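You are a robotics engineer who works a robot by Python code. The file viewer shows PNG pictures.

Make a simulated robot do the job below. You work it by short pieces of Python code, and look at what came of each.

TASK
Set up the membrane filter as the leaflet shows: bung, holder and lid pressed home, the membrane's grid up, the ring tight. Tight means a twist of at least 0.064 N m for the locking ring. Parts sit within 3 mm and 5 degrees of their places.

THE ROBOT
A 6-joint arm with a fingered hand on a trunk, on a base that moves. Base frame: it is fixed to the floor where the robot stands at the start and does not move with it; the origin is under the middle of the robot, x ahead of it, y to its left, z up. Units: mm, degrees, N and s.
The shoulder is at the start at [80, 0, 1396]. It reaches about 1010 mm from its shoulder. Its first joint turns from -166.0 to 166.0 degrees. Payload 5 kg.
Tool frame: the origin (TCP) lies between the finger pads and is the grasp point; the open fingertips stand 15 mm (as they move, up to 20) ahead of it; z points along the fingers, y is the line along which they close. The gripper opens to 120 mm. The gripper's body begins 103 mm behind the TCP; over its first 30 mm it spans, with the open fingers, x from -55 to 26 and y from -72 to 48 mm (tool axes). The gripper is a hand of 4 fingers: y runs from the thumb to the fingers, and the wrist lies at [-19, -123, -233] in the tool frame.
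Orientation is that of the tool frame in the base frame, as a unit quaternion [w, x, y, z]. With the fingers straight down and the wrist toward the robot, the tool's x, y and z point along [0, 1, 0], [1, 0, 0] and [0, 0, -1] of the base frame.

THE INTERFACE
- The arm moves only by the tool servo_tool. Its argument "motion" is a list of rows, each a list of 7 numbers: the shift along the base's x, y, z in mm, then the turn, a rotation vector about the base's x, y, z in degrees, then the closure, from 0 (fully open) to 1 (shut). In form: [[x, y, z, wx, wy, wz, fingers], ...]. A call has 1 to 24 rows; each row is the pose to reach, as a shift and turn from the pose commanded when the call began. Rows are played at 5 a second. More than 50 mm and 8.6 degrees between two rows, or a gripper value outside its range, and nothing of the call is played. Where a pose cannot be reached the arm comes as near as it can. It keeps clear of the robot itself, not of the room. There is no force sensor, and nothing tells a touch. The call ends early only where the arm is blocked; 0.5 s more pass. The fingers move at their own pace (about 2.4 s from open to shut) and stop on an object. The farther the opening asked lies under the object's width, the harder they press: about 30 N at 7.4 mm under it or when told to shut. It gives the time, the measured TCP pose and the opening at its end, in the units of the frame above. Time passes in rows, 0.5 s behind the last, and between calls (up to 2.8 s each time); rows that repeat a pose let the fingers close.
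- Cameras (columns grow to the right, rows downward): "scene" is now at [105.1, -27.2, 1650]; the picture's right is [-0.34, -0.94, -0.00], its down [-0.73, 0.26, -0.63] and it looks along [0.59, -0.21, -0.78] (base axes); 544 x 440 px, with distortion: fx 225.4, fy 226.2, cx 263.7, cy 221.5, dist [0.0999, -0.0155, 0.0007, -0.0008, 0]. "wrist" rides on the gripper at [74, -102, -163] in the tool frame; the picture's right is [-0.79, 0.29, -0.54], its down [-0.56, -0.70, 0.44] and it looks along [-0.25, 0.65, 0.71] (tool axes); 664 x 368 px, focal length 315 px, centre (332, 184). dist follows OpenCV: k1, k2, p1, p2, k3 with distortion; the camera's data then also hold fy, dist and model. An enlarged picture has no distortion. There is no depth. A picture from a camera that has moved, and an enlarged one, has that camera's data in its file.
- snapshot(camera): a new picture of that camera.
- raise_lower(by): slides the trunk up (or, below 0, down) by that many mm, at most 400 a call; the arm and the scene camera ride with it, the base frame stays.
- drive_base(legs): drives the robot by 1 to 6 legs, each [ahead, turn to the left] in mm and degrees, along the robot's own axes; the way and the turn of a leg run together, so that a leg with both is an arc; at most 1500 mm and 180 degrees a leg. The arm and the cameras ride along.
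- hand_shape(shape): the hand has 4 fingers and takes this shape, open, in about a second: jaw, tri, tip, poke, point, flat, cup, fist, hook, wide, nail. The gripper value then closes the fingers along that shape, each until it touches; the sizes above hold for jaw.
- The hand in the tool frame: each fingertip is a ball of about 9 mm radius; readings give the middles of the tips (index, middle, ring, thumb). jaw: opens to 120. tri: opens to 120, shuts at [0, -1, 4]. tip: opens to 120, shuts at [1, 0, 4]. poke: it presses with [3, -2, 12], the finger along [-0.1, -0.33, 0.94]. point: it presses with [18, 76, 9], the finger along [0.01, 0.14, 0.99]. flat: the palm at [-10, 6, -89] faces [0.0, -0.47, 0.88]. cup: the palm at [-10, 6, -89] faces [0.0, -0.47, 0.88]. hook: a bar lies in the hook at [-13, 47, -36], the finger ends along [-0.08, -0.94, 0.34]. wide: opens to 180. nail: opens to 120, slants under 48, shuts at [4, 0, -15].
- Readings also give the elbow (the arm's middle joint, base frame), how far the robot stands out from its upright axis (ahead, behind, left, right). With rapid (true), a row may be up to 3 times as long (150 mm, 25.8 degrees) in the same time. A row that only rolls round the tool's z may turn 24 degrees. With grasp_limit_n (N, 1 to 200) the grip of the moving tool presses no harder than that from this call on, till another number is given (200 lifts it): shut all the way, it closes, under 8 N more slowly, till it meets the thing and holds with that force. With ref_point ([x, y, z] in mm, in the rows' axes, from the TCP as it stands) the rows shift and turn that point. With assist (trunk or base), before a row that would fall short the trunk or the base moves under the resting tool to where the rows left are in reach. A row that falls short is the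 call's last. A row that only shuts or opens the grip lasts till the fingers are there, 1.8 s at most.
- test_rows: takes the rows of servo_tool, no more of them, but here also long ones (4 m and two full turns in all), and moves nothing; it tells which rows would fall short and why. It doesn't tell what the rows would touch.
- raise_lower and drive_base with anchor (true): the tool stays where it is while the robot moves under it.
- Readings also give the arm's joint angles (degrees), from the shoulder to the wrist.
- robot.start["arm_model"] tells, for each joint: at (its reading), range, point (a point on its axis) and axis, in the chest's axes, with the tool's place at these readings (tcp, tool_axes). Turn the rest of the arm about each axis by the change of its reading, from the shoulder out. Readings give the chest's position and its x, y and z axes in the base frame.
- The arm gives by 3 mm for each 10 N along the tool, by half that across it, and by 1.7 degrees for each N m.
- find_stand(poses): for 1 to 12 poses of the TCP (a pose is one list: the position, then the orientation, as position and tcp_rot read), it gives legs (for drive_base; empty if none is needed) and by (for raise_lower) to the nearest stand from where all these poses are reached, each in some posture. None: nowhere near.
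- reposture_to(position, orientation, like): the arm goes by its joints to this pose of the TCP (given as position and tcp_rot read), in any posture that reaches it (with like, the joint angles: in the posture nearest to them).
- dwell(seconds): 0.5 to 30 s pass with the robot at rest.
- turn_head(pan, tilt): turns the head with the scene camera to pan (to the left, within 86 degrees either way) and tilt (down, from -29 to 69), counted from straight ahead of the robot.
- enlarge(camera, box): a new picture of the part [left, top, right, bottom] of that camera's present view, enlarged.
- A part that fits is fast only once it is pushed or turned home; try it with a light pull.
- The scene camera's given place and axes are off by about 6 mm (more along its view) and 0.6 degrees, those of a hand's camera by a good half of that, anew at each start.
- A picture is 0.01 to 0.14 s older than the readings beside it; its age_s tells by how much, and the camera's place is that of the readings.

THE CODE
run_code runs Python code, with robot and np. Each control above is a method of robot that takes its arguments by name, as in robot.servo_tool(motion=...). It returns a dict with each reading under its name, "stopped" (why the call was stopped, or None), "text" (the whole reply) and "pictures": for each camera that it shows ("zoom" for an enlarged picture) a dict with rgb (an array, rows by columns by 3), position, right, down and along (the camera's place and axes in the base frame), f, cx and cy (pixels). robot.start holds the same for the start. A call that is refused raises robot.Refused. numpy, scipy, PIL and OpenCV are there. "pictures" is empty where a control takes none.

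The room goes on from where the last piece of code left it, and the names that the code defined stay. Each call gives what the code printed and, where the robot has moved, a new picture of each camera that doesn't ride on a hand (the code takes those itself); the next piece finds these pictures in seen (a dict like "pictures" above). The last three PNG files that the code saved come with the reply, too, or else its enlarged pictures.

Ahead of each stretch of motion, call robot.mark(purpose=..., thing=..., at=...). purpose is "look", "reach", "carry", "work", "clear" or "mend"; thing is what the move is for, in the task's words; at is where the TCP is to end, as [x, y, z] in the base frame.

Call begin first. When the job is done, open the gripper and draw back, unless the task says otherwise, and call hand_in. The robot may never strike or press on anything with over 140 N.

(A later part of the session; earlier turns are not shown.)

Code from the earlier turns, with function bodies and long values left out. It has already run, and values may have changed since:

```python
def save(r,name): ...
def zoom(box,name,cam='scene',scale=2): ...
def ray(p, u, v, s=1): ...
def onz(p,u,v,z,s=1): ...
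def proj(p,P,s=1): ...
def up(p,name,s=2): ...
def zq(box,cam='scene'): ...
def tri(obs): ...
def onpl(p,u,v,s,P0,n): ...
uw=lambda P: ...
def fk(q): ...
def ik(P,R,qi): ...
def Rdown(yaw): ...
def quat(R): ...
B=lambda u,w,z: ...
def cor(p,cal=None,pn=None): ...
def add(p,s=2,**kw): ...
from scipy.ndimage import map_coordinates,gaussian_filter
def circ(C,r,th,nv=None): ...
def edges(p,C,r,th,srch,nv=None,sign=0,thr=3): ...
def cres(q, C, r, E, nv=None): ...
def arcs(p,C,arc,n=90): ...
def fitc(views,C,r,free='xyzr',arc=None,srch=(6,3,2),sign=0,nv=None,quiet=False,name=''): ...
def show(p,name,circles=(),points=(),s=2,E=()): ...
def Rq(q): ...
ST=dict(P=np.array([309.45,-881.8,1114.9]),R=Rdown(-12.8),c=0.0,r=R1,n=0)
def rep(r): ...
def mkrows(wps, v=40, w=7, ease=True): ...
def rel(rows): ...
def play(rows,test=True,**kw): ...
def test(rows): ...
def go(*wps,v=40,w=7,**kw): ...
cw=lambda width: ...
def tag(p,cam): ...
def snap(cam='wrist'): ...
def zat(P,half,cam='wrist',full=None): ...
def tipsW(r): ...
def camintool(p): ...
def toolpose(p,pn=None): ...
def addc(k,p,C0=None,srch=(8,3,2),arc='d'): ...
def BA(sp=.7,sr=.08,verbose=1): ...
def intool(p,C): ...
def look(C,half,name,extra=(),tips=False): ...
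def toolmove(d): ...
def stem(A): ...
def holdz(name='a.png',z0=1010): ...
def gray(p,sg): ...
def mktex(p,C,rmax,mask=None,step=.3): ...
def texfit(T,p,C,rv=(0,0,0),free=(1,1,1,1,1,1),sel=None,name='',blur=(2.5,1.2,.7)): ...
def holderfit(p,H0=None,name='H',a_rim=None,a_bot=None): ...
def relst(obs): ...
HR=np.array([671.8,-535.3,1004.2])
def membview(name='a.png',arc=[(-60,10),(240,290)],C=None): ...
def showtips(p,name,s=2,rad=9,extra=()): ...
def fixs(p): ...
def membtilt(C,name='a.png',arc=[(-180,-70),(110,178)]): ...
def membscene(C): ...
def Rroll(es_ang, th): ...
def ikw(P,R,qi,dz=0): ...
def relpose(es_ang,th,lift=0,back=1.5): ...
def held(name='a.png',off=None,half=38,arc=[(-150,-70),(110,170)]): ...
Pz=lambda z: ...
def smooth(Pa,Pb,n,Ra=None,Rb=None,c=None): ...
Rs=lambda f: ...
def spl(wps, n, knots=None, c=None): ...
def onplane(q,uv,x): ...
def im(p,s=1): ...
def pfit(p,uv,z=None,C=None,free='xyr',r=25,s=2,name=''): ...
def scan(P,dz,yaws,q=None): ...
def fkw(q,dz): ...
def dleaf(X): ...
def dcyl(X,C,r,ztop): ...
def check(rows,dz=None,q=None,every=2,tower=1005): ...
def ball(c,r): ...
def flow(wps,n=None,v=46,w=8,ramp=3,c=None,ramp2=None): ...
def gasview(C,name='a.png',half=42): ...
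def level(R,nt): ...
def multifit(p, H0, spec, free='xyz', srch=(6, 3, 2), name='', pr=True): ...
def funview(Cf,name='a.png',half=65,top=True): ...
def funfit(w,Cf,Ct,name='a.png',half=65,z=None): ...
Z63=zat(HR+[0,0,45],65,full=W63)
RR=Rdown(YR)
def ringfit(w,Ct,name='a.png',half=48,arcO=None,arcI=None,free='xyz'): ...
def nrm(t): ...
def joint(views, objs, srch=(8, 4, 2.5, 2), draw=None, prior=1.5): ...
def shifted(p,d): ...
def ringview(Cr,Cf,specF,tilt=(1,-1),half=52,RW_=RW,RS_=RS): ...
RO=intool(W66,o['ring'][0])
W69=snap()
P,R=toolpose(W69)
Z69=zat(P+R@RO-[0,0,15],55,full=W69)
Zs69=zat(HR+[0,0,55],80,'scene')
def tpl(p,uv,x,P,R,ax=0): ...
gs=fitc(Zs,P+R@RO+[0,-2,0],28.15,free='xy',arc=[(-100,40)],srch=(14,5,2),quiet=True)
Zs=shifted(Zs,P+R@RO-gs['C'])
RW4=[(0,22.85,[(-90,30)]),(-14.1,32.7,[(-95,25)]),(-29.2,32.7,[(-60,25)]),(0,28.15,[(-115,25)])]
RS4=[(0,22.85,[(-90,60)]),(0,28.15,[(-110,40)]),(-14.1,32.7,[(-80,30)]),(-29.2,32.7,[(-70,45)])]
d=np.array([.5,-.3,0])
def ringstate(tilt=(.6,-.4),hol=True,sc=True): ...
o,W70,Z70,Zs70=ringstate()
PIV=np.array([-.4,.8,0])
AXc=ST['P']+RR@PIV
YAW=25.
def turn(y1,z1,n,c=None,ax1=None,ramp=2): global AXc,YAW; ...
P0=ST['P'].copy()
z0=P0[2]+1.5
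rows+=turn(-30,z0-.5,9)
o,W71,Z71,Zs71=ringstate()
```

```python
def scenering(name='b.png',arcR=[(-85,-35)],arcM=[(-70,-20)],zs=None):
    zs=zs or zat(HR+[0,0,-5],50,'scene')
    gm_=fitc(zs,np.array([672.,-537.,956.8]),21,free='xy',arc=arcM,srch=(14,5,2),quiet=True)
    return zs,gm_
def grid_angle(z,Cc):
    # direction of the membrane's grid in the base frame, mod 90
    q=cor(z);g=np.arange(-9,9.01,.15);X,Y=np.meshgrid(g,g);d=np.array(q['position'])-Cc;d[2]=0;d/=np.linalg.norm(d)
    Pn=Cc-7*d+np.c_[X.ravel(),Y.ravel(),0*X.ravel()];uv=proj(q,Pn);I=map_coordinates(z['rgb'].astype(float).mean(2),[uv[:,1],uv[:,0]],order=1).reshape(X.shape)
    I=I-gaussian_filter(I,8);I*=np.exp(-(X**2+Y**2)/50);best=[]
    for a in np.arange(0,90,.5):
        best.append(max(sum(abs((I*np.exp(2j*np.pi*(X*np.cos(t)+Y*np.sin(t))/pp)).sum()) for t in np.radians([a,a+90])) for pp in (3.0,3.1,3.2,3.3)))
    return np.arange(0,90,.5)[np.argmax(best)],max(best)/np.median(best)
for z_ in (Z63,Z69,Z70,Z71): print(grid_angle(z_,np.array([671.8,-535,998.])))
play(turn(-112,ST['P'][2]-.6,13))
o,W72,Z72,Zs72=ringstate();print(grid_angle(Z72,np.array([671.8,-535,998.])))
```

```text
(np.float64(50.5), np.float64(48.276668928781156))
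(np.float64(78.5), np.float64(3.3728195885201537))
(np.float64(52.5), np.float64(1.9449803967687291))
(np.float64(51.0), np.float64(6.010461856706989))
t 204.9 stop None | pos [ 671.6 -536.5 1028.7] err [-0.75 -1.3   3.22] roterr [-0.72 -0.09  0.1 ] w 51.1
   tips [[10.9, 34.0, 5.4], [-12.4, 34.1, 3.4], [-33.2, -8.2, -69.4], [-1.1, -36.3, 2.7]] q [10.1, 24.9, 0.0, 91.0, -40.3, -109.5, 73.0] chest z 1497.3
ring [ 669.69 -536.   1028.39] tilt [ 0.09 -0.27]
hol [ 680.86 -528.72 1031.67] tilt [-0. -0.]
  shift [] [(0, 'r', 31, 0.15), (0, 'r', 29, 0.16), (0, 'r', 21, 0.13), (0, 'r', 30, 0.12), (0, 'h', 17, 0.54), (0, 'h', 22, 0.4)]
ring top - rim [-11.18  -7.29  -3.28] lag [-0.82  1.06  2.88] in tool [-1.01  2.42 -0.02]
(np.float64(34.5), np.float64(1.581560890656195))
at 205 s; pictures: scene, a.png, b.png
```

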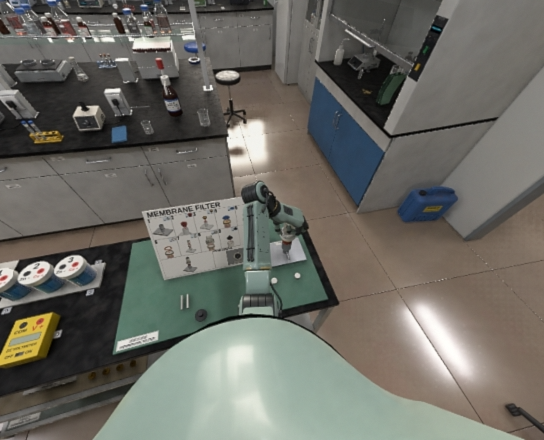

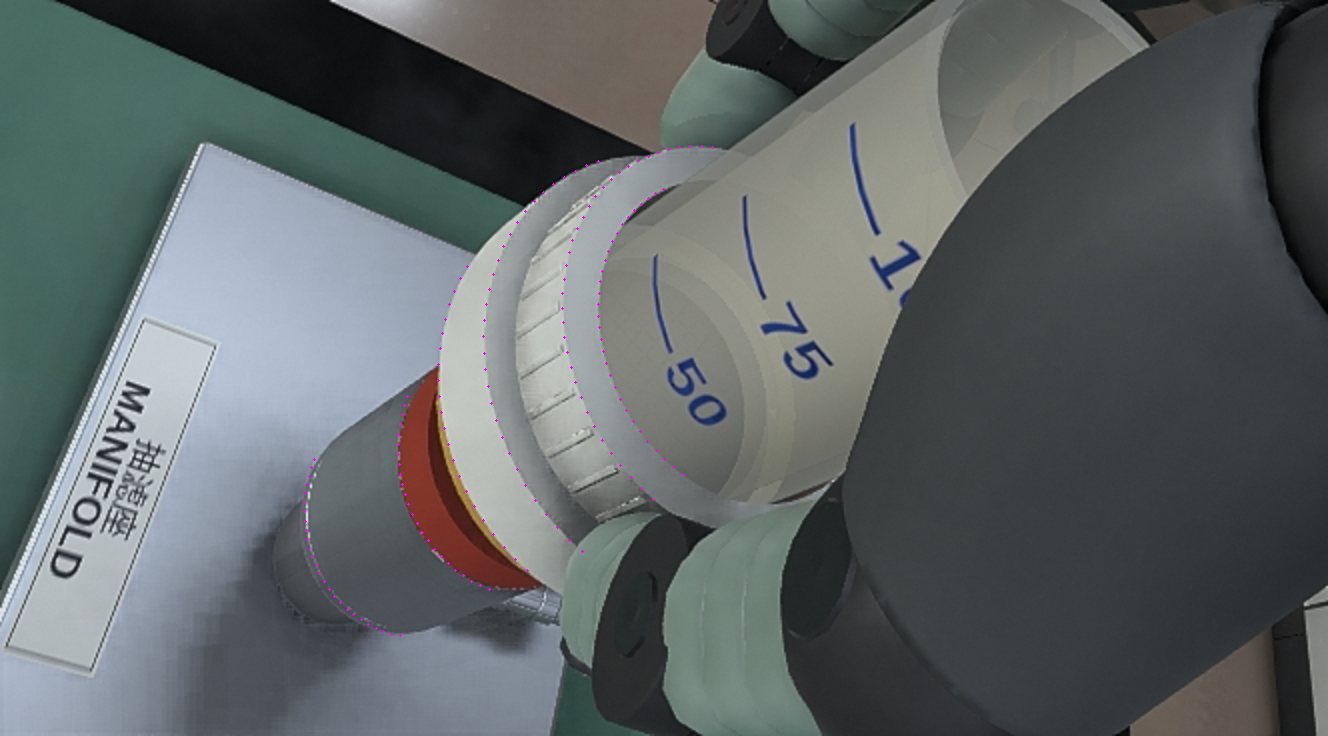

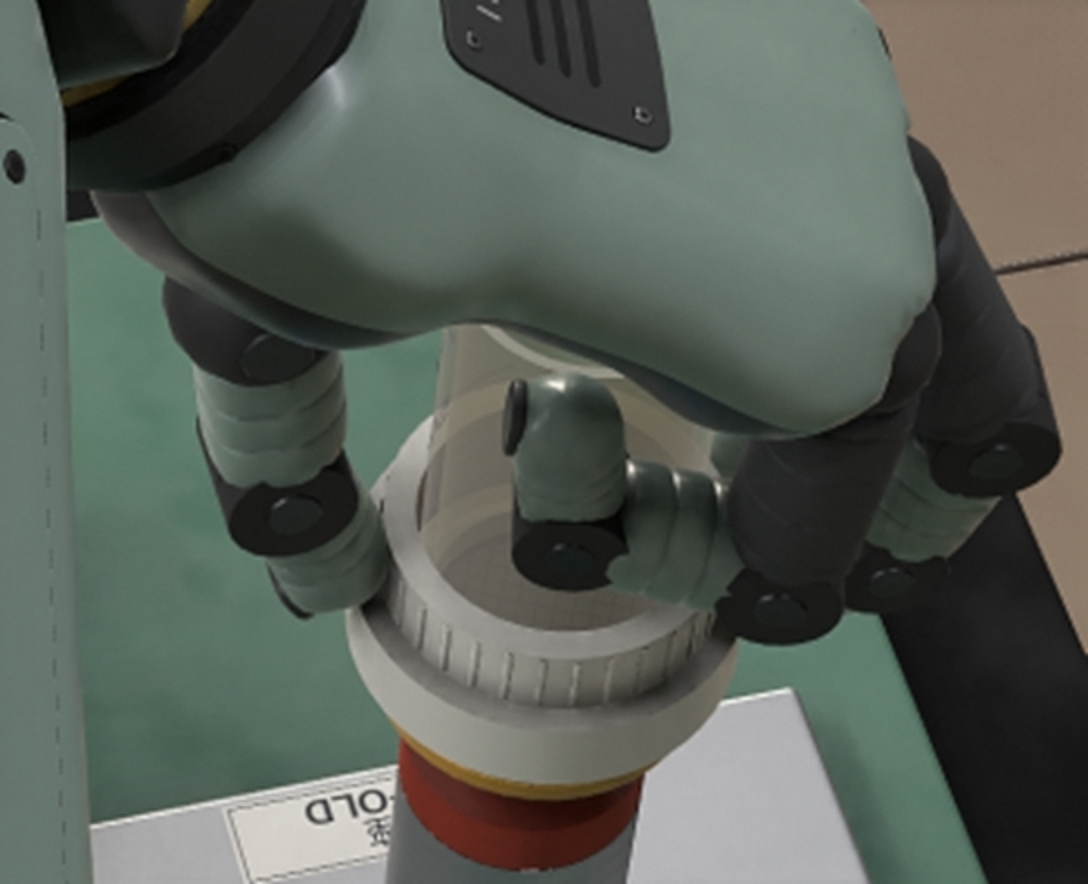

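```python
def unwind(y1,zc,n=22):
    P0=ST['P'].copy();P1=P0.copy();P1[2]=zc
    rows=[((P0+P1)/2,ST['R'],cw(56)),(P1,ST['R'],cw(62))];ST['P']=P1;rows+=turn(y1,zc,n,c=cw(62));ST['P']=P0;return rows
rows=unwind(53,1029.0);test(rows);play(rows)
def ringstate(tilt=(.3,-.2),draw='a.png'):
    w=snap();P,R=toolpose(w);Cr=np.r_[(P+R@RO)[:2],ZR];z=zat(Cr-[0,0,20],55,full=w)
    o=joint([z],dict(ring=(Cr,tilt,True,[RW4])),draw=[draw],srch=(10,5,3,2));Cr=o['ring'][0]
    gm_=fitc(z,np.r_[Cr[:2],956.3],21,free='z',arc=[(-50,40)],srch=(8,3,2),quiet=True)
    print('ring top - manifold top %.2f'%(Cr[2]-gm_['C'][2]),'lag',P-ST['P'],'in tool',intool(w,Cr))
    zs=zat(HR+[0,0,30],62,'scene');show(zs,'b.png');return o,w,z,zs
ZR=1028.
o,W73,Z73,Zs73=ringstate()
def ringscene(zs,zr):
    # ring's lower edge over the manifold's top, both on one axis
    gm_=fitc(zs,np.array([671.5,-537.,956.8]),21,free='xy',arc=[(-70,60)],srch=(16,6,2),quiet=True)
    g1=fitc(zs,np.r_[gm_['C'][:2],zr-29.2],32.7,free='z',arc=[(-40,30)],srch=(8,3,2),quiet=True)
    g2=fitc(zs,np.r_[gm_['C'][:2],990.],28,free='z',arc=[(-25,25)],srch=(3,2),quiet=True)
    print('scene: ring bottom %.2f holder wall bottom %.2f'%(g1['C'][2],g2['C'][2]),gm_['C']);return g1['C'][2]
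for z_ in (Zs70,Zs72,Zs73): ringscene(z_,1029)
```

```text
24 every row is in reach
fingertips at the last pose, as now bent (base frame): [[682.0, -502.0, 1023.0], [700.0, -516.0, 1024.0], [692.0, -562.0, 1098.0], [649.0, -565.0, 1025.0]]
t 210.2 stop None | pos [ 669.6 -535.8 1028.6] err [-1.28  0.39 -0.4 ] roterr [ 0.    0.   -0.09] w 62.7
   tips [[11.9, 39.9, 4.7], [-11.8, 39.4, 3.5], [-33.8, -7.7, -66.3], [0.5, -41.6, 2.0]] q [35.0, 34.1, 0.0, 75.5, 39.6, -111.8, -86.1] chest z 1497.4
ring [ 671.44 -535.23 1028.36] tilt [ 0.06 -0.21]
  shift [] [(0, 'r', 31, 0.08), (0, 'r', 27, 0.17), (0, 'r', 20, 0.11), (0, 'r', 35, 0.15)]
ring top - manifold top 73.61 lag [-1.65 -0.73 -1.1 ] in tool [-0.74  2.69 -0.46]
scene: ring bottom 1001.87 holder wall bottom 989.46 [ 670.91 -536.01  956.8 ]
scene: ring bottom 1001.29 holder wall bottom 989.63 [ 670.93 -535.9   956.8 ]
scene: ring bottom 1001.04 holder wall bottom 989.46 [ 670.99 -535.97  956.8 ]
at 210 s; pictures: scene, a.png, b.png
```

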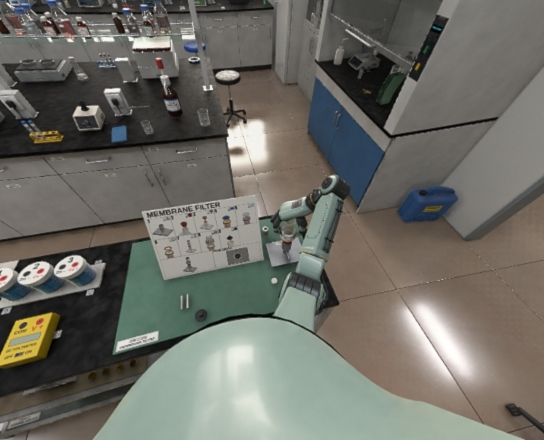

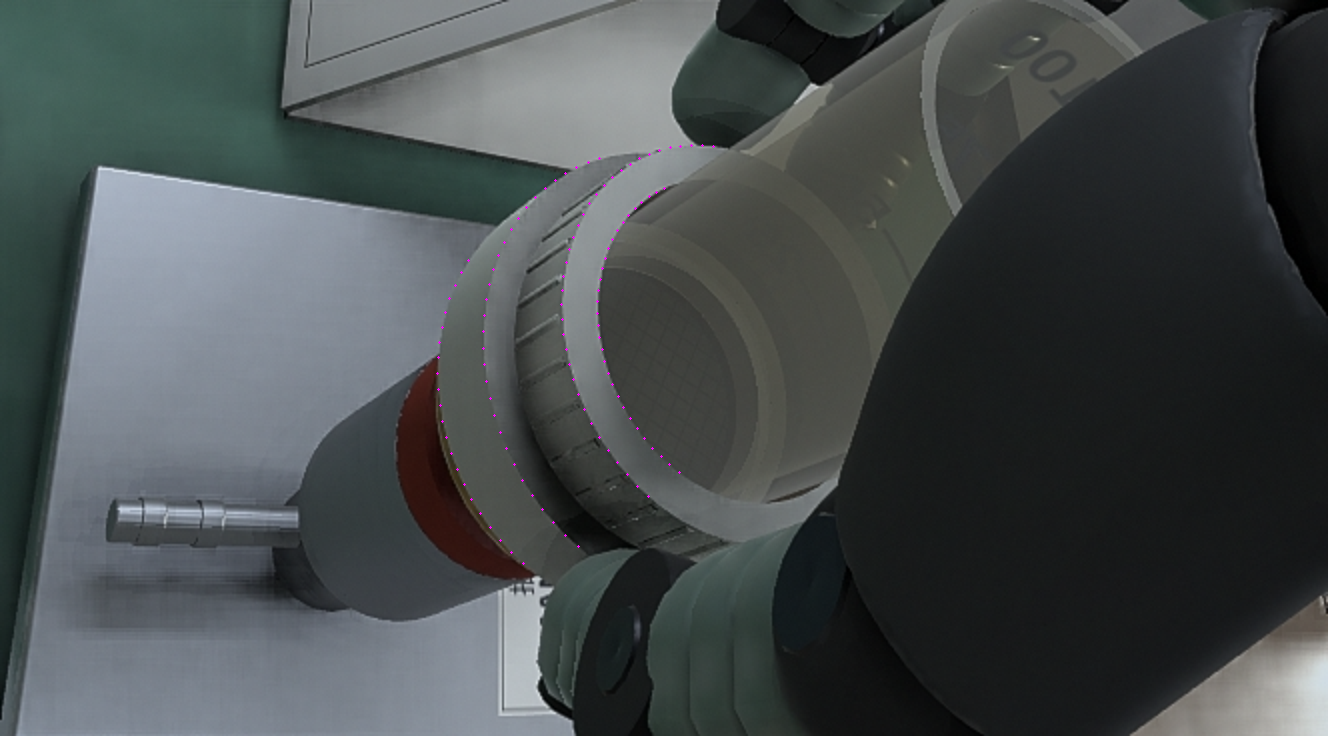

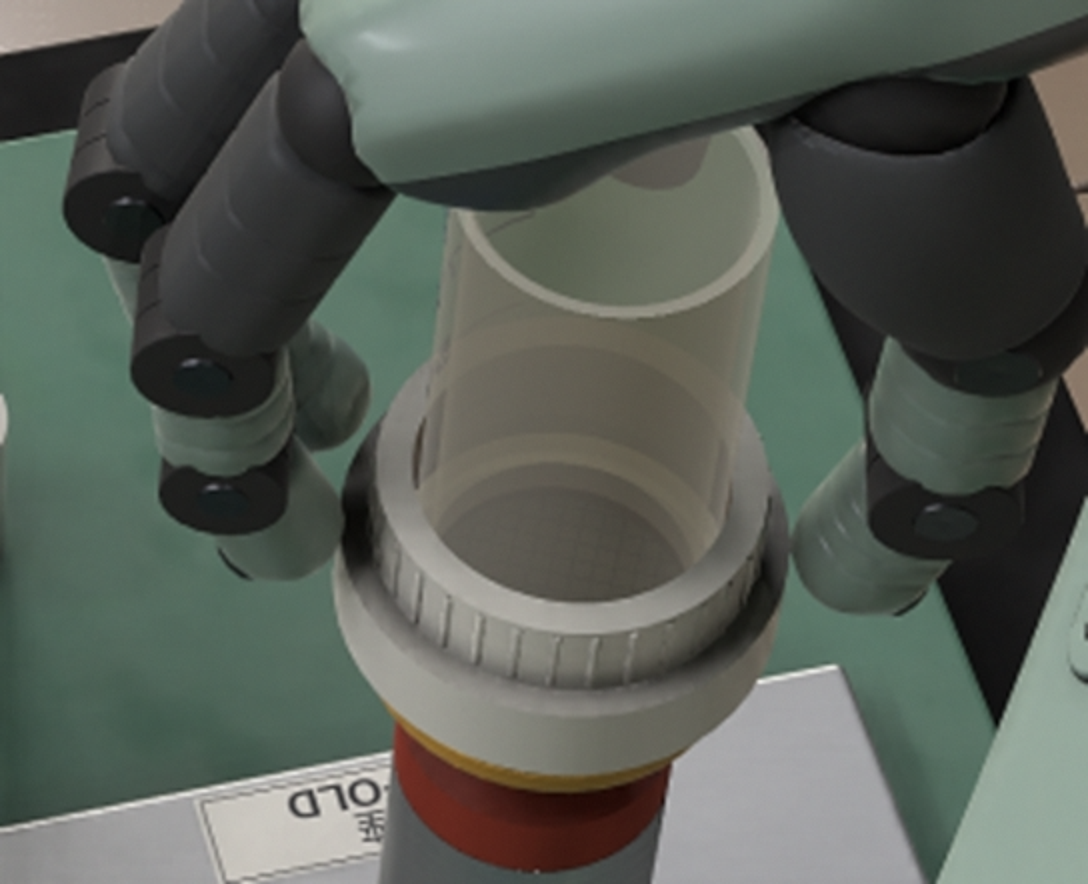

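```python
s=snap('scene')
im(s,2).save('c.png')
def lf(uu,ww): return B(752+145*uu,ww,856.4+264*uu)
show(zat(lf(.17,5),45,'scene',s),'a.png')
show(zat(lf(.47,-70),50,'scene',s),'b.png')
```

```text
at 210 s; pictures: c.png, a.png, b.png
```

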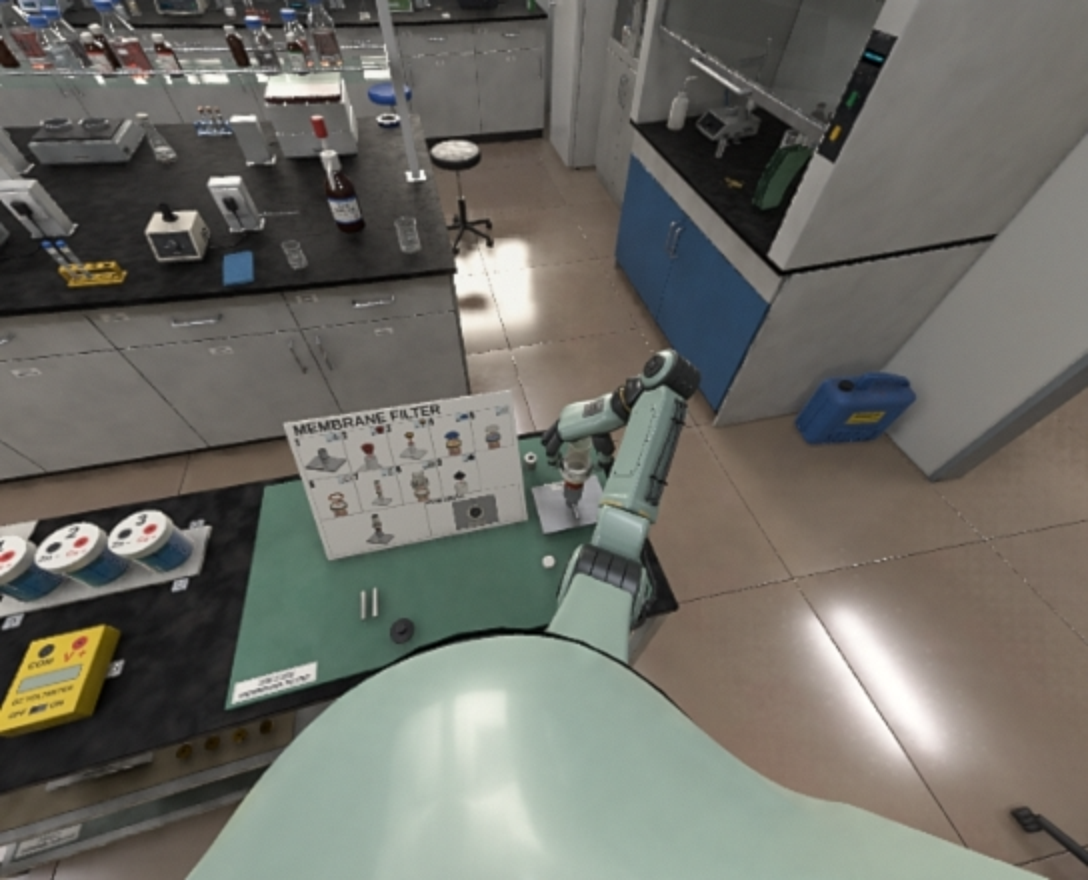

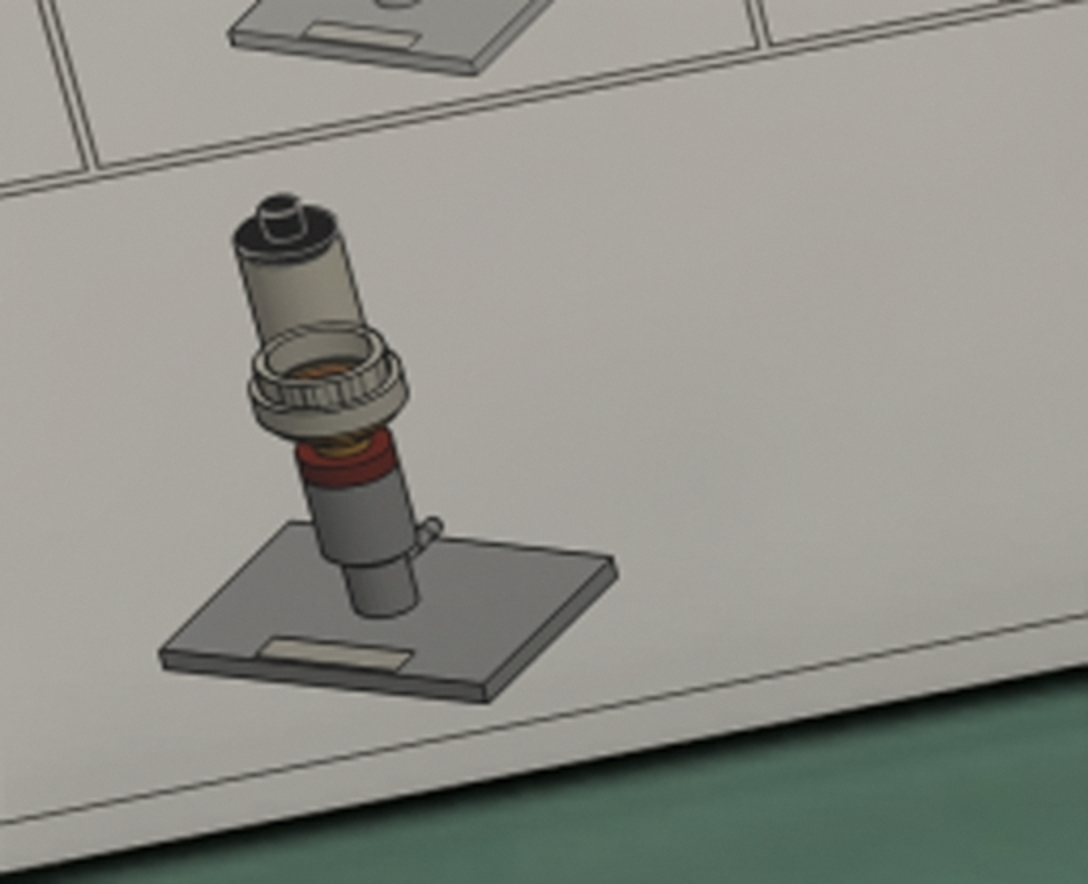

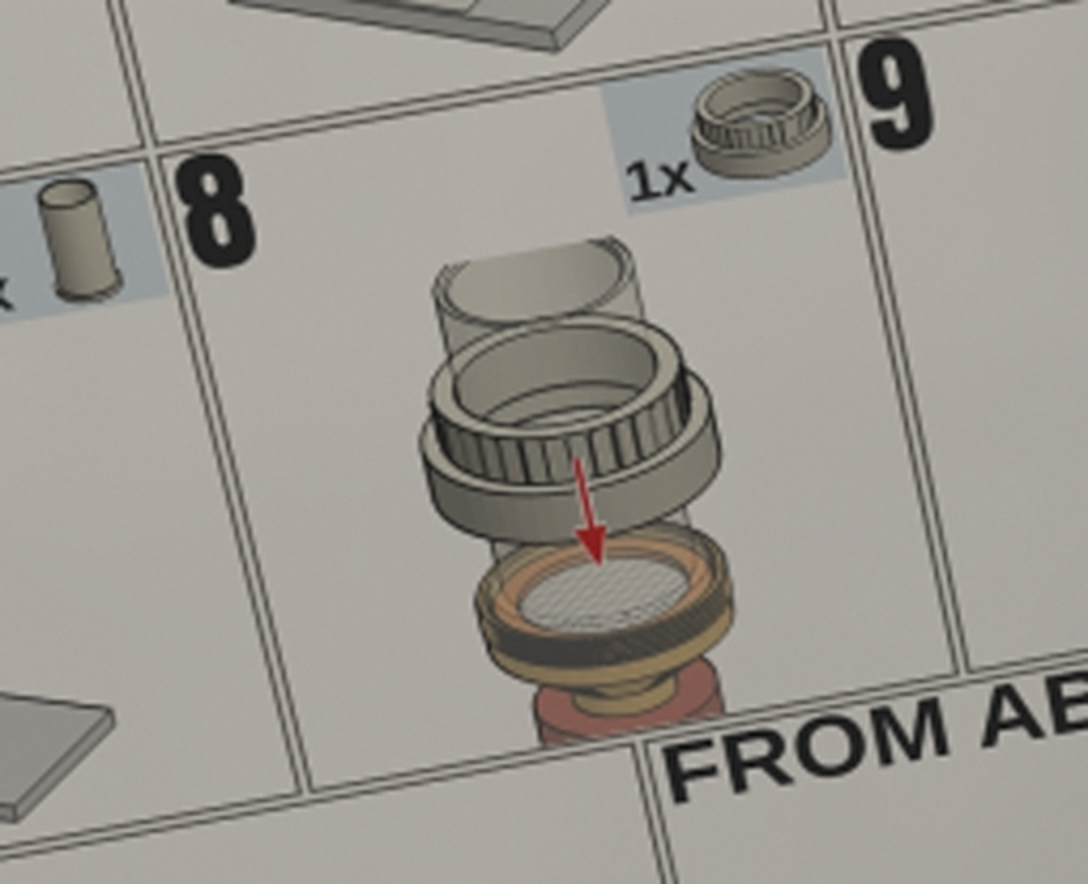

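```python
def stroke(y1,z0,z1,n=21,wd=49,lim=9):
    P0=ST['P'].copy();P1=P0.copy();P1[2]=z0
    rows=[(P0,ST['R'],cw(wd)),(P1,ST['R'],cw(wd))];ST['P']=P1;rows+=turn(y1,z1,n,c=cw(wd));ST['P']=P0;return play(rows,grasp_limit_n=lim)
stroke(-112,1027.3,1025.3,22)
ZR=1027
o,W74,Z74,Zs74=ringstate();ringscene(Zs74,1029)
```

```text
t 215.9 stop None | pos [ 671.2 -535.  1027.2] err [-1.15  0.2   1.9 ] roterr [-0.47 -0.03  0.21] w 49.6
   tips [[12.0, 34.0, 5.3], [-12.4, 35.2, 5.3], [-32.9, -5.7, -75.3], [-0.4, -35.2, 3.7]] q [10.1, 24.7, 0.0, 91.3, -40.0, -109.5, 72.9] chest z 1497.4
ring [ 668.32 -536.51 1027.76] tilt [-0.01 -0.16]
  shift [] [(0, 'r', 31, 0.11), (0, 'r', 29, 0.2), (0, 'r', 19, 0.23), (0, 'r', 32, 0.16)]
ring top - manifold top 72.38 lag [-2.5   1.07  2.14] in tool [-0.54  2.78 -0.32]
scene: ring bottom 1000.04 holder wall bottom 989.35 [ 671.09 -535.95  956.8 ]
at 216 s; pictures: scene, a.png, b.png
```

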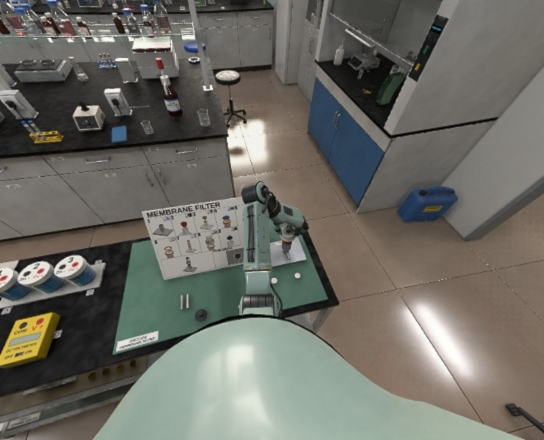

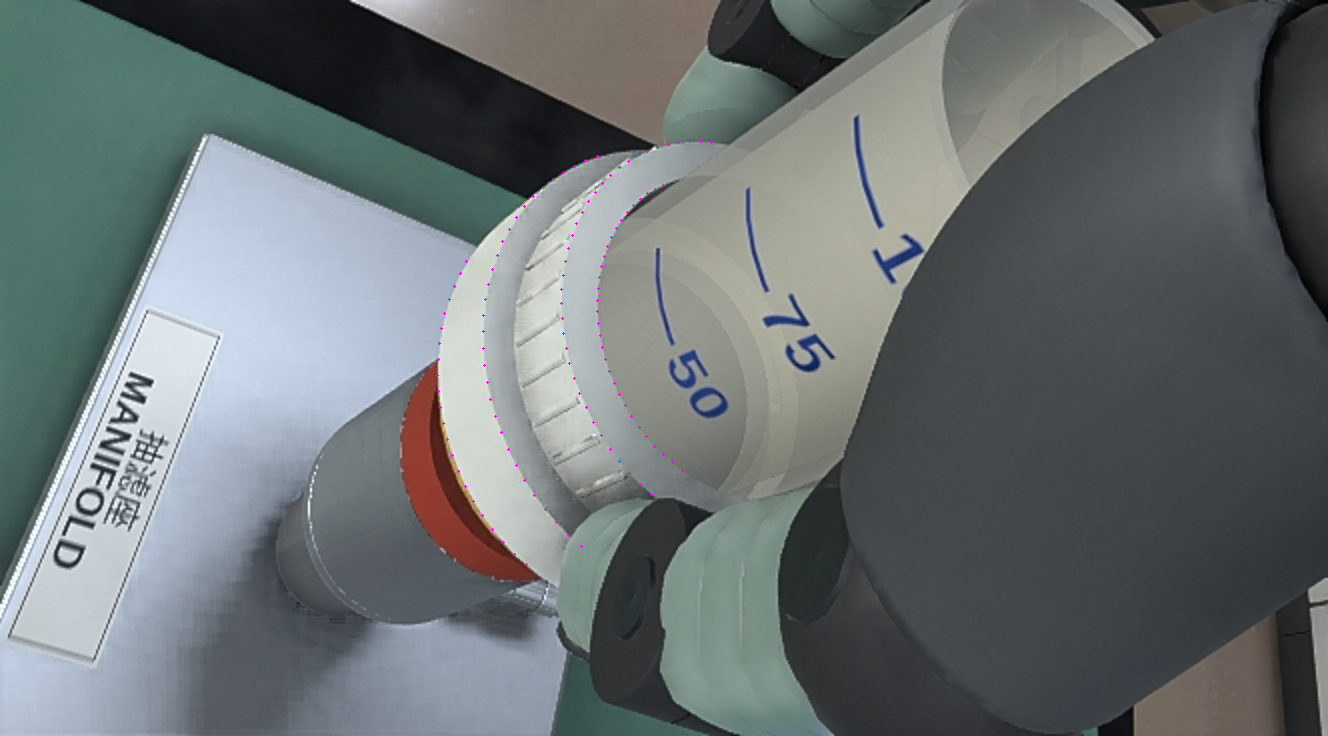

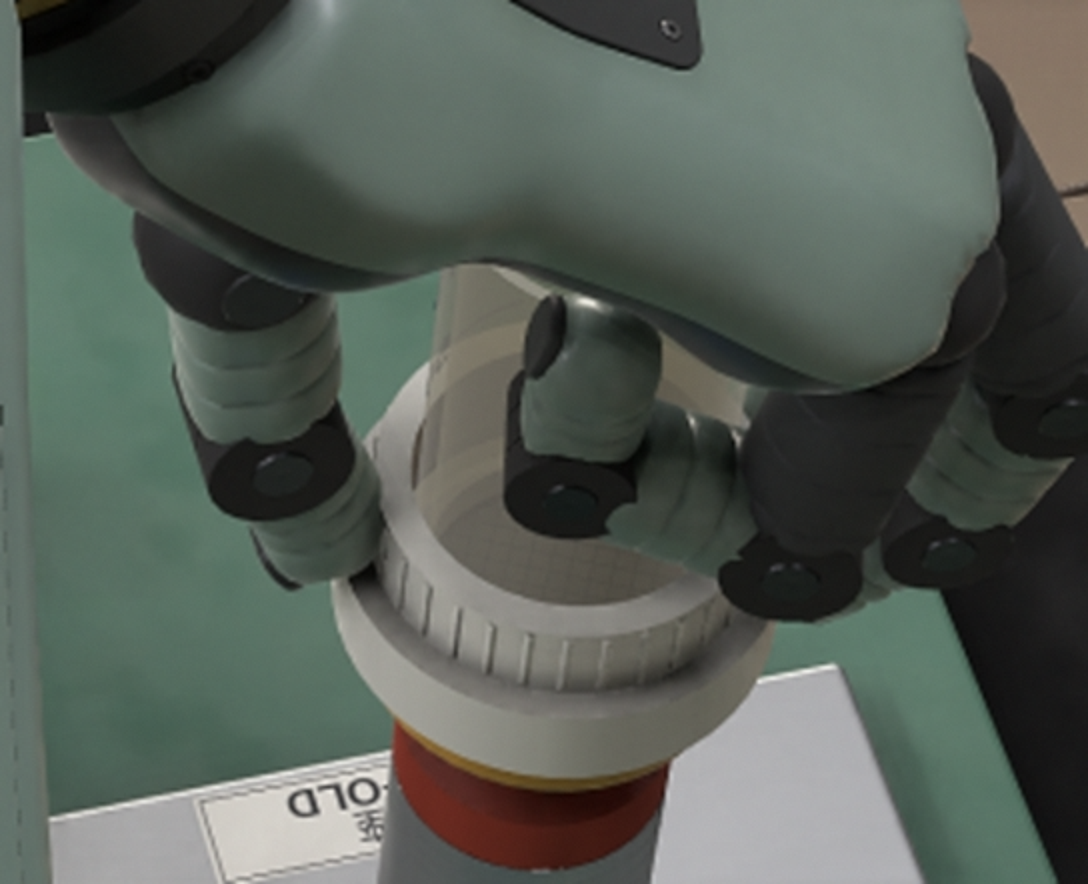

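```python
RB=1000.04;HIST=[(302,RB)]
def cycle(y0=56,y1=-114,lim=9,wd=49):
    global RB,ZR
    top=RB+27.5
    play(unwind(y0,top+.6))
    stroke(y1,top-.6,top-.6-2.3*(y0-y1)/360,22,wd,lim)
    ZR=top-1
    o,w,z,zs=ringstate();nb=ringscene(zs,RB+28.4);print('sank %.2f'%(RB-nb));d=RB-nb;RB=nb;HIST.append((HIST[-1][0]+y0-y1,RB));return d,w,z,zs
for k in range(3):
    d,W75,Z75,Zs75=cycle()
    if d<.75: break
print(HIST)
```

```text
t 221.0 stop None | pos [ 670.6 -535.5 1027.4] err [-0.3   0.74 -0.74] roterr [-0.14 -0.08  0.03] w 62.6
   tips [[11.6, 40.0, 5.5], [-11.9, 39.8, 4.1], [-33.2, -9.0, -67.3], [0.2, -40.3, 3.9]] q [34.7, 34.9, 0.0, 73.8, 39.4, -112.8, -89.1] chest z 1499.0
t 226.7 stop None | pos [ 670.9 -535.2 1027.4] err [-1.47  0.03  1.55] roterr [-0.22  0.05 -0.24] w 50.1
   tips [[10.7, 33.3, 5.2], [-12.2, 33.3, 4.6], [-33.6, -5.3, -76.3], [-0.3, -35.4, 2.8]] q [10.2, 25.6, 0.0, 89.7, -40.2, -110.7, 75.0] chest z 1498.0
ring [ 667.82 -536.67 1026.77] tilt [ 0.09 -0.58]
  shift [] [(0, 'r', 31, 0.15), (0, 'r', 29, 0.23), (0, 'r', 22, 0.19), (0, 'r', 30, 0.08)]
ring top - manifold top 71.85 lag [-3.11  0.53  0.88] in tool [-0.5   2.38 -0.02]
scene: ring bottom 999.55 holder wall bottom 989.78 [ 671.06 -535.92  956.8 ]
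sank 0.49
[(302, 1000.04), (472, np.float64(999.5537777732262))]
at 227 s; pictures: scene, a.png, b.png
```

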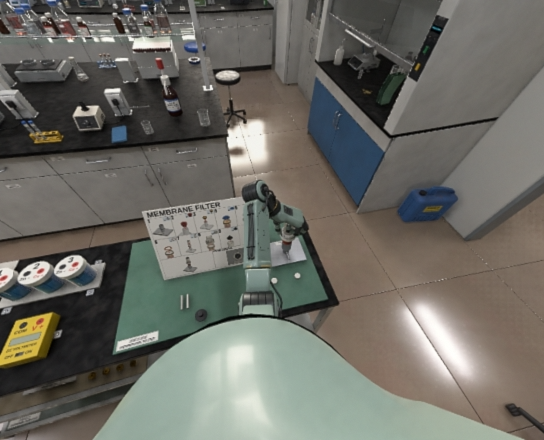

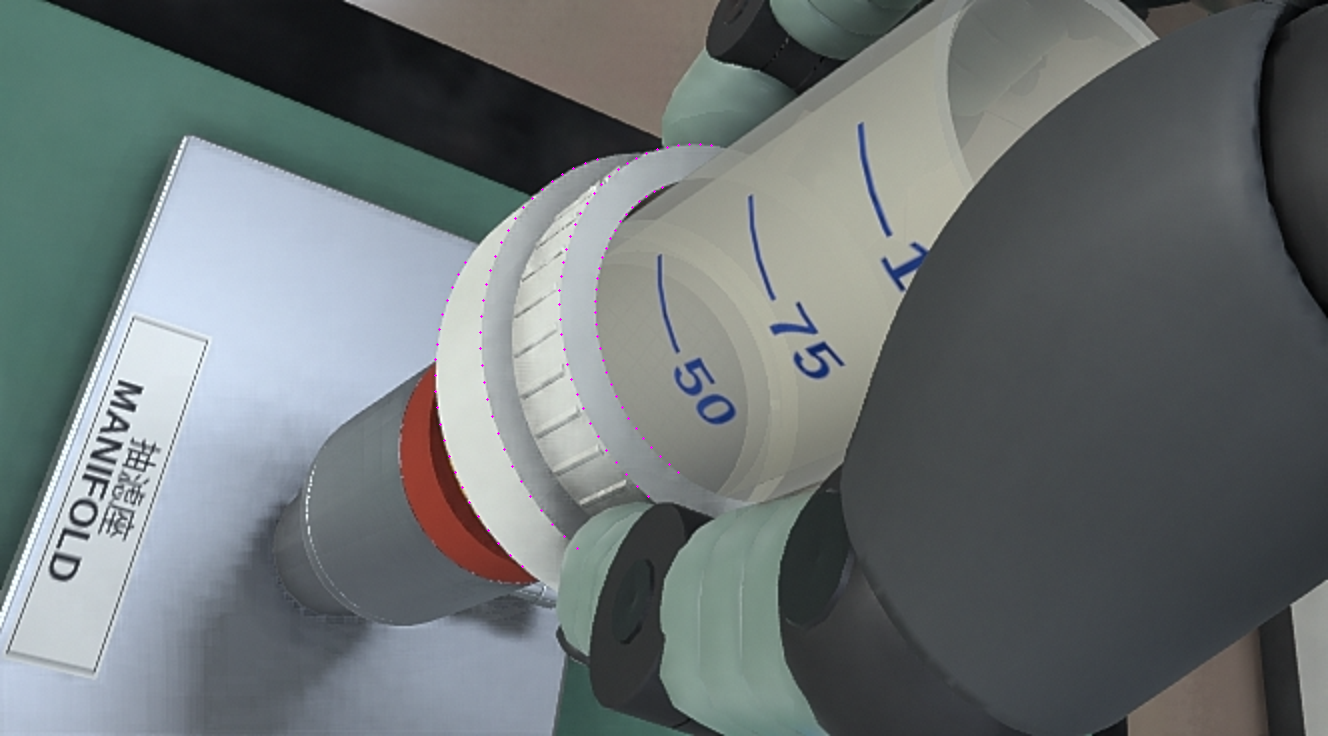

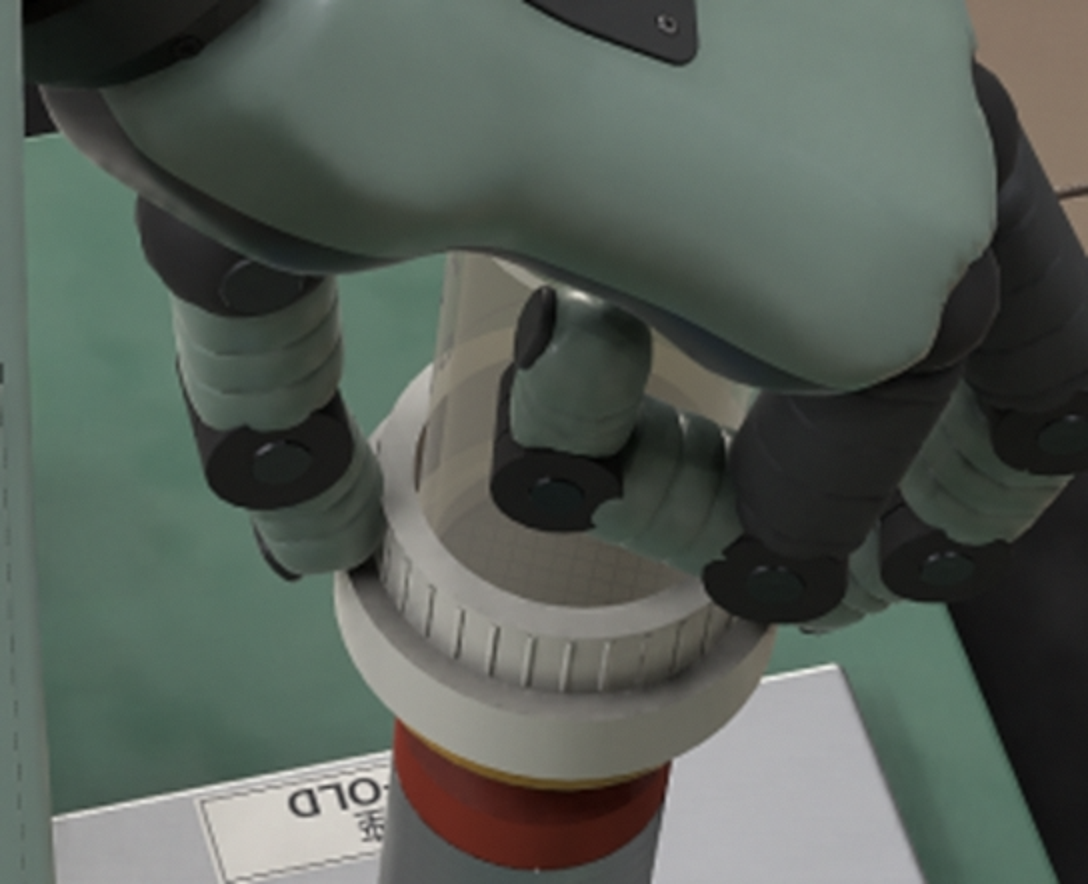

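```python
def ribs(z,Cr,N=None):
    q=cor(z);o_=q['position']-Cr;a0=np.arctan2(o_[1],o_[0]);th=a0+np.radians(np.arange(-45,25,.25));I=0
    for dz in (-4,-6,-8,-10):
        uv=proj(q,circ(Cr+[0,0,dz],28.4,th));I=I+map_coordinates(z['rgb'].astype(float).mean(2),[uv[:,1],uv[:,0]],order=1)
    I=np.abs(I-gaussian_filter(I,8));I=(I-I.mean())*np.hanning(len(I))
    if N is None: return [(n,int(abs((I*np.exp(1j*n*th)).sum()))) for n in range(24,41,2)]
    return np.degrees(np.angle((I*np.exp(1j*N*th)).sum()))/N
def mark50(z,Cr):
    # azimuth of the blue print on the funnel's near wall
    q=cor(z);o_=q['position']-Cr;a0=np.arctan2(o_[1],o_[0]);th=a0+np.radians(np.arange(-70,70,.5));B_=z['rgb'][...,2].astype(float)-z['rgb'][...,0];acc=np.zeros(len(th))
    for zz in np.arange(1034,1066,.4):
        uv=proj(q,circ(np.r_[Cr[:2],zz],22,th));acc+=map_coordinates(B_,[uv[:,1],uv[:,0]],order=1)>35
    return (np.degrees((th*acc).sum()/acc.sum()) if acc.sum()>20 else np.nan)
def rstate(save=True):
    w=snap();P,R=toolpose(w);Cr=np.r_[(P+R@RO)[:2],ZR];z=zat(Cr-[0,0,20],55,full=w)
    import io,contextlib
    with contextlib.redirect_stdout(io.StringIO()): Cr=joint([z],dict(ring=(Cr,(0,-.2),True,[RW4])),draw=['a.png'] if save else None,srch=(10,5,3,2))['ring'][0]
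    gm_=fitc(z,np.r_[Cr[:2],955.3],21,free='z',arc=[(-50,40)],srch=(8,3,2),quiet=True)
    return dict(w=w,z=z,C=Cr,h=Cr[2]-gm_['C'][2],tool=intool(w,Cr),lag=P-ST['P'],rib=ribs(z,Cr,NR),mark=mark50(z,Cr))
print(ribs(Z75,np.array([667.82,-536.67,1026.77])),ribs(Z71,np.array([671.97,-534.47,1028.78])))
NR=30
for z_,C_ in[(Z70,[672.83,-534.2,1028.93]),(Z71,[671.97,-534.47,1028.78]),(Z72,[669.69,-536,1028.39]),(Z73,[671.44,-535.23,1028.36]),(Z74,[668.32,-536.51,1027.76]),(Z75,[667.82,-536.67,1026.77])]:
    print([round(ribs(z_,np.array(C_),n),1) for n in(30,32,36)],mark50(z_,np.array(C_)))
```

```text
[(24, 310), (26, 744), (28, 1381), (30, 2042), (32, 2466), (34, 2459), (36, 2012), (38, 1317), (40, 650)] [(24, 592), (26, 1068), (28, 1695), (30, 2192), (32, 2302), (34, 1932), (36, 1207), (38, 414), (40, 218)]
[np.float64(3.8), np.float64(1.9), np.float64(-1.4)] nan
[np.float64(-2.5), np.float64(4.0), np.float64(5.0)] 47.462090752553884
[np.float64(0.4), np.float64(1.8), np.float64(4.2)] 33.04079532966401
[np.float64(1.1), np.float64(0.8), np.float64(0.2)] nan
[np.float64(4.7), np.float64(5.6), np.float64(-2.9)] 31.56499537927215
[np.float64(4.7), np.float64(5.5), np.float64(-3.0)] 30.76485360404825
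at 227 s; pictures: none, as the robot has not moved
```

```python
NR=32;AXc[:2]+=[-.4,.2]
TOP=1026.9;TURN=472;last=rstate(False);print(last['h'],last['rib'],last['mark'])
def cycle(y0=56,y1=-114,lim=9,wd=49):
    global TOP,ZR,TURN,last
    play(unwind(y0,TOP+.7));ZR=TOP
    a=rstate(False)
    dz=2.0*(y0-y1)/360
    stroke(y1,TOP-.4,TOP-.4-dz,22,wd,lim);TOP-=dz;ZR=TOP;TURN+=y0-y1
    b=rstate();slip=(b['rib']-a['rib']-(y1-y0)+5.625)%11.25-5.625;dm=b['mark']-last['mark'];dh=last['h']-b['h']
    print('TURN',TURN,'h %.2f sank %.2f slip %.1f funnel turned %.1f'%(b['h'],dh,slip,dm),'tool open',a['tool'],'shut',b['tool'],'lag',b['lag'],'ring z',b['C'][2]);last=b
    return abs(slip-1)<1.5 and abs(dm)<3 and dh>.35
for k in range(3):
    if not cycle(): break
show(zat(HR+[0,0,30],62,'scene'),'b.png')
```

```text
71.85089239859997 5.481598386573216 30.96137407490802
t 232.7 stop None | pos [ 669.9 -537.2 1026.8] err [-0.6  -1.16 -0.8 ] roterr [0.03 0.11 0.03] w 61.7
   tips [[12.0, 40.4, 4.7], [-11.4, 40.3, 5.5], [-32.8, -8.3, -66.0], [0.3, -41.4, 3.0]] q [34.8, 35.1, 0.0, 73.5, 39.4, -112.9, -89.1] chest z 1498.1
t 238.3 stop None | pos [ 671.  -534.1 1025.3] err [-0.97  0.93 -0.26] roterr [-0.09  0.14 -0.13] w 50.2
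   tips [[11.2, 33.7, 4.8], [-12.2, 35.3, 4.6], [-33.3, -5.1, -76.8], [-0.3, -35.0, 3.0]] q [10.1, 25.4, 0.0, 89.9, -40.2, -110.6, 74.9] chest z 1498.1
TURN 642 h 71.09 sank 0.76 slip -0.1 funnel turned -0.5 tool open [-0.96  2.9  -0.6 ] shut [-0.9   2.73 -0.25] lag [-1.83  1.15  0.28] ring z 1026.092038782061
t 244.3 stop None | pos [ 670.3 -535.  1024.3] err [-0.2   1.04 -2.36] roterr [-0.07 -0.22  0.03] w 61.6
   tips [[11.8, 40.4, 5.5], [-11.0, 40.0, 4.3], [-32.7, -9.4, -64.9], [0.0, -40.9, 3.0]] q [34.7, 34.8, 0.0, 73.7, 39.5, -112.6, -89.3] chest z 1498.1
t 249.8 stop None | pos [ 671.9 -534.8 1024.9] err [-0.07  0.23  0.29] roterr [-0.36 -0.04 -0.01] w 48.5
   tips [[11.9, 33.9, 5.2], [-11.5, 35.1, 4.4], [-32.8, -8.2, -66.8], [-0.7, -35.6, 5.1]] q [10.0, 25.3, 0.0, 90.0, -40.3, -110.5, 74.9] chest z 1498.0
TURN 812 h 69.68 sank 1.40 slip 1.8 funnel turned 1.2 tool open [-0.81  2.02 -1.03] shut [-1.15  2.87  0.65] lag [-1.41  1.27  1.64] ring z 1025.6185865874274
t 256.0 stop None | pos [ 669.4 -535.3 1023.7] err [-1.1   0.74 -2.01] roterr [0.14 0.08 0.06] w 61.5
   tips [[12.1, 40.5, 4.5], [-11.6, 40.0, 4.5], [-33.3, -8.0, -66.0], [-0.3, -40.7, 4.4]] q [34.7, 34.9, 0.0, 73.4, 39.3, -112.7, -89.2] chest z 1498.0
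t 261.7 stop None | pos [ 670.2 -536.  1024.1] err [-1.77 -0.97  0.43] roterr [-0.11  0.02 -0.13] w 50.4
   tips [[10.4, 34.0, 4.9], [-12.0, 35.2, 5.7], [-33.0, -5.4, -74.0], [-0.3, -35.0, 2.9]] q [10.1, 25.3, 0.0, 89.9, -40.1, -110.5, 75.0] chest z 1498.0
TURN 982 h 69.20 sank 0.48 slip 0.2 funnel turned 1.1 tool open [-0.85  2.19 -1.11] shut [-0.72  2.47 -0.03] lag [-1.13  0.92  1.13] ring z 1024.8266366279147
at 262 s; pictures: scene, a.png, b.png
```

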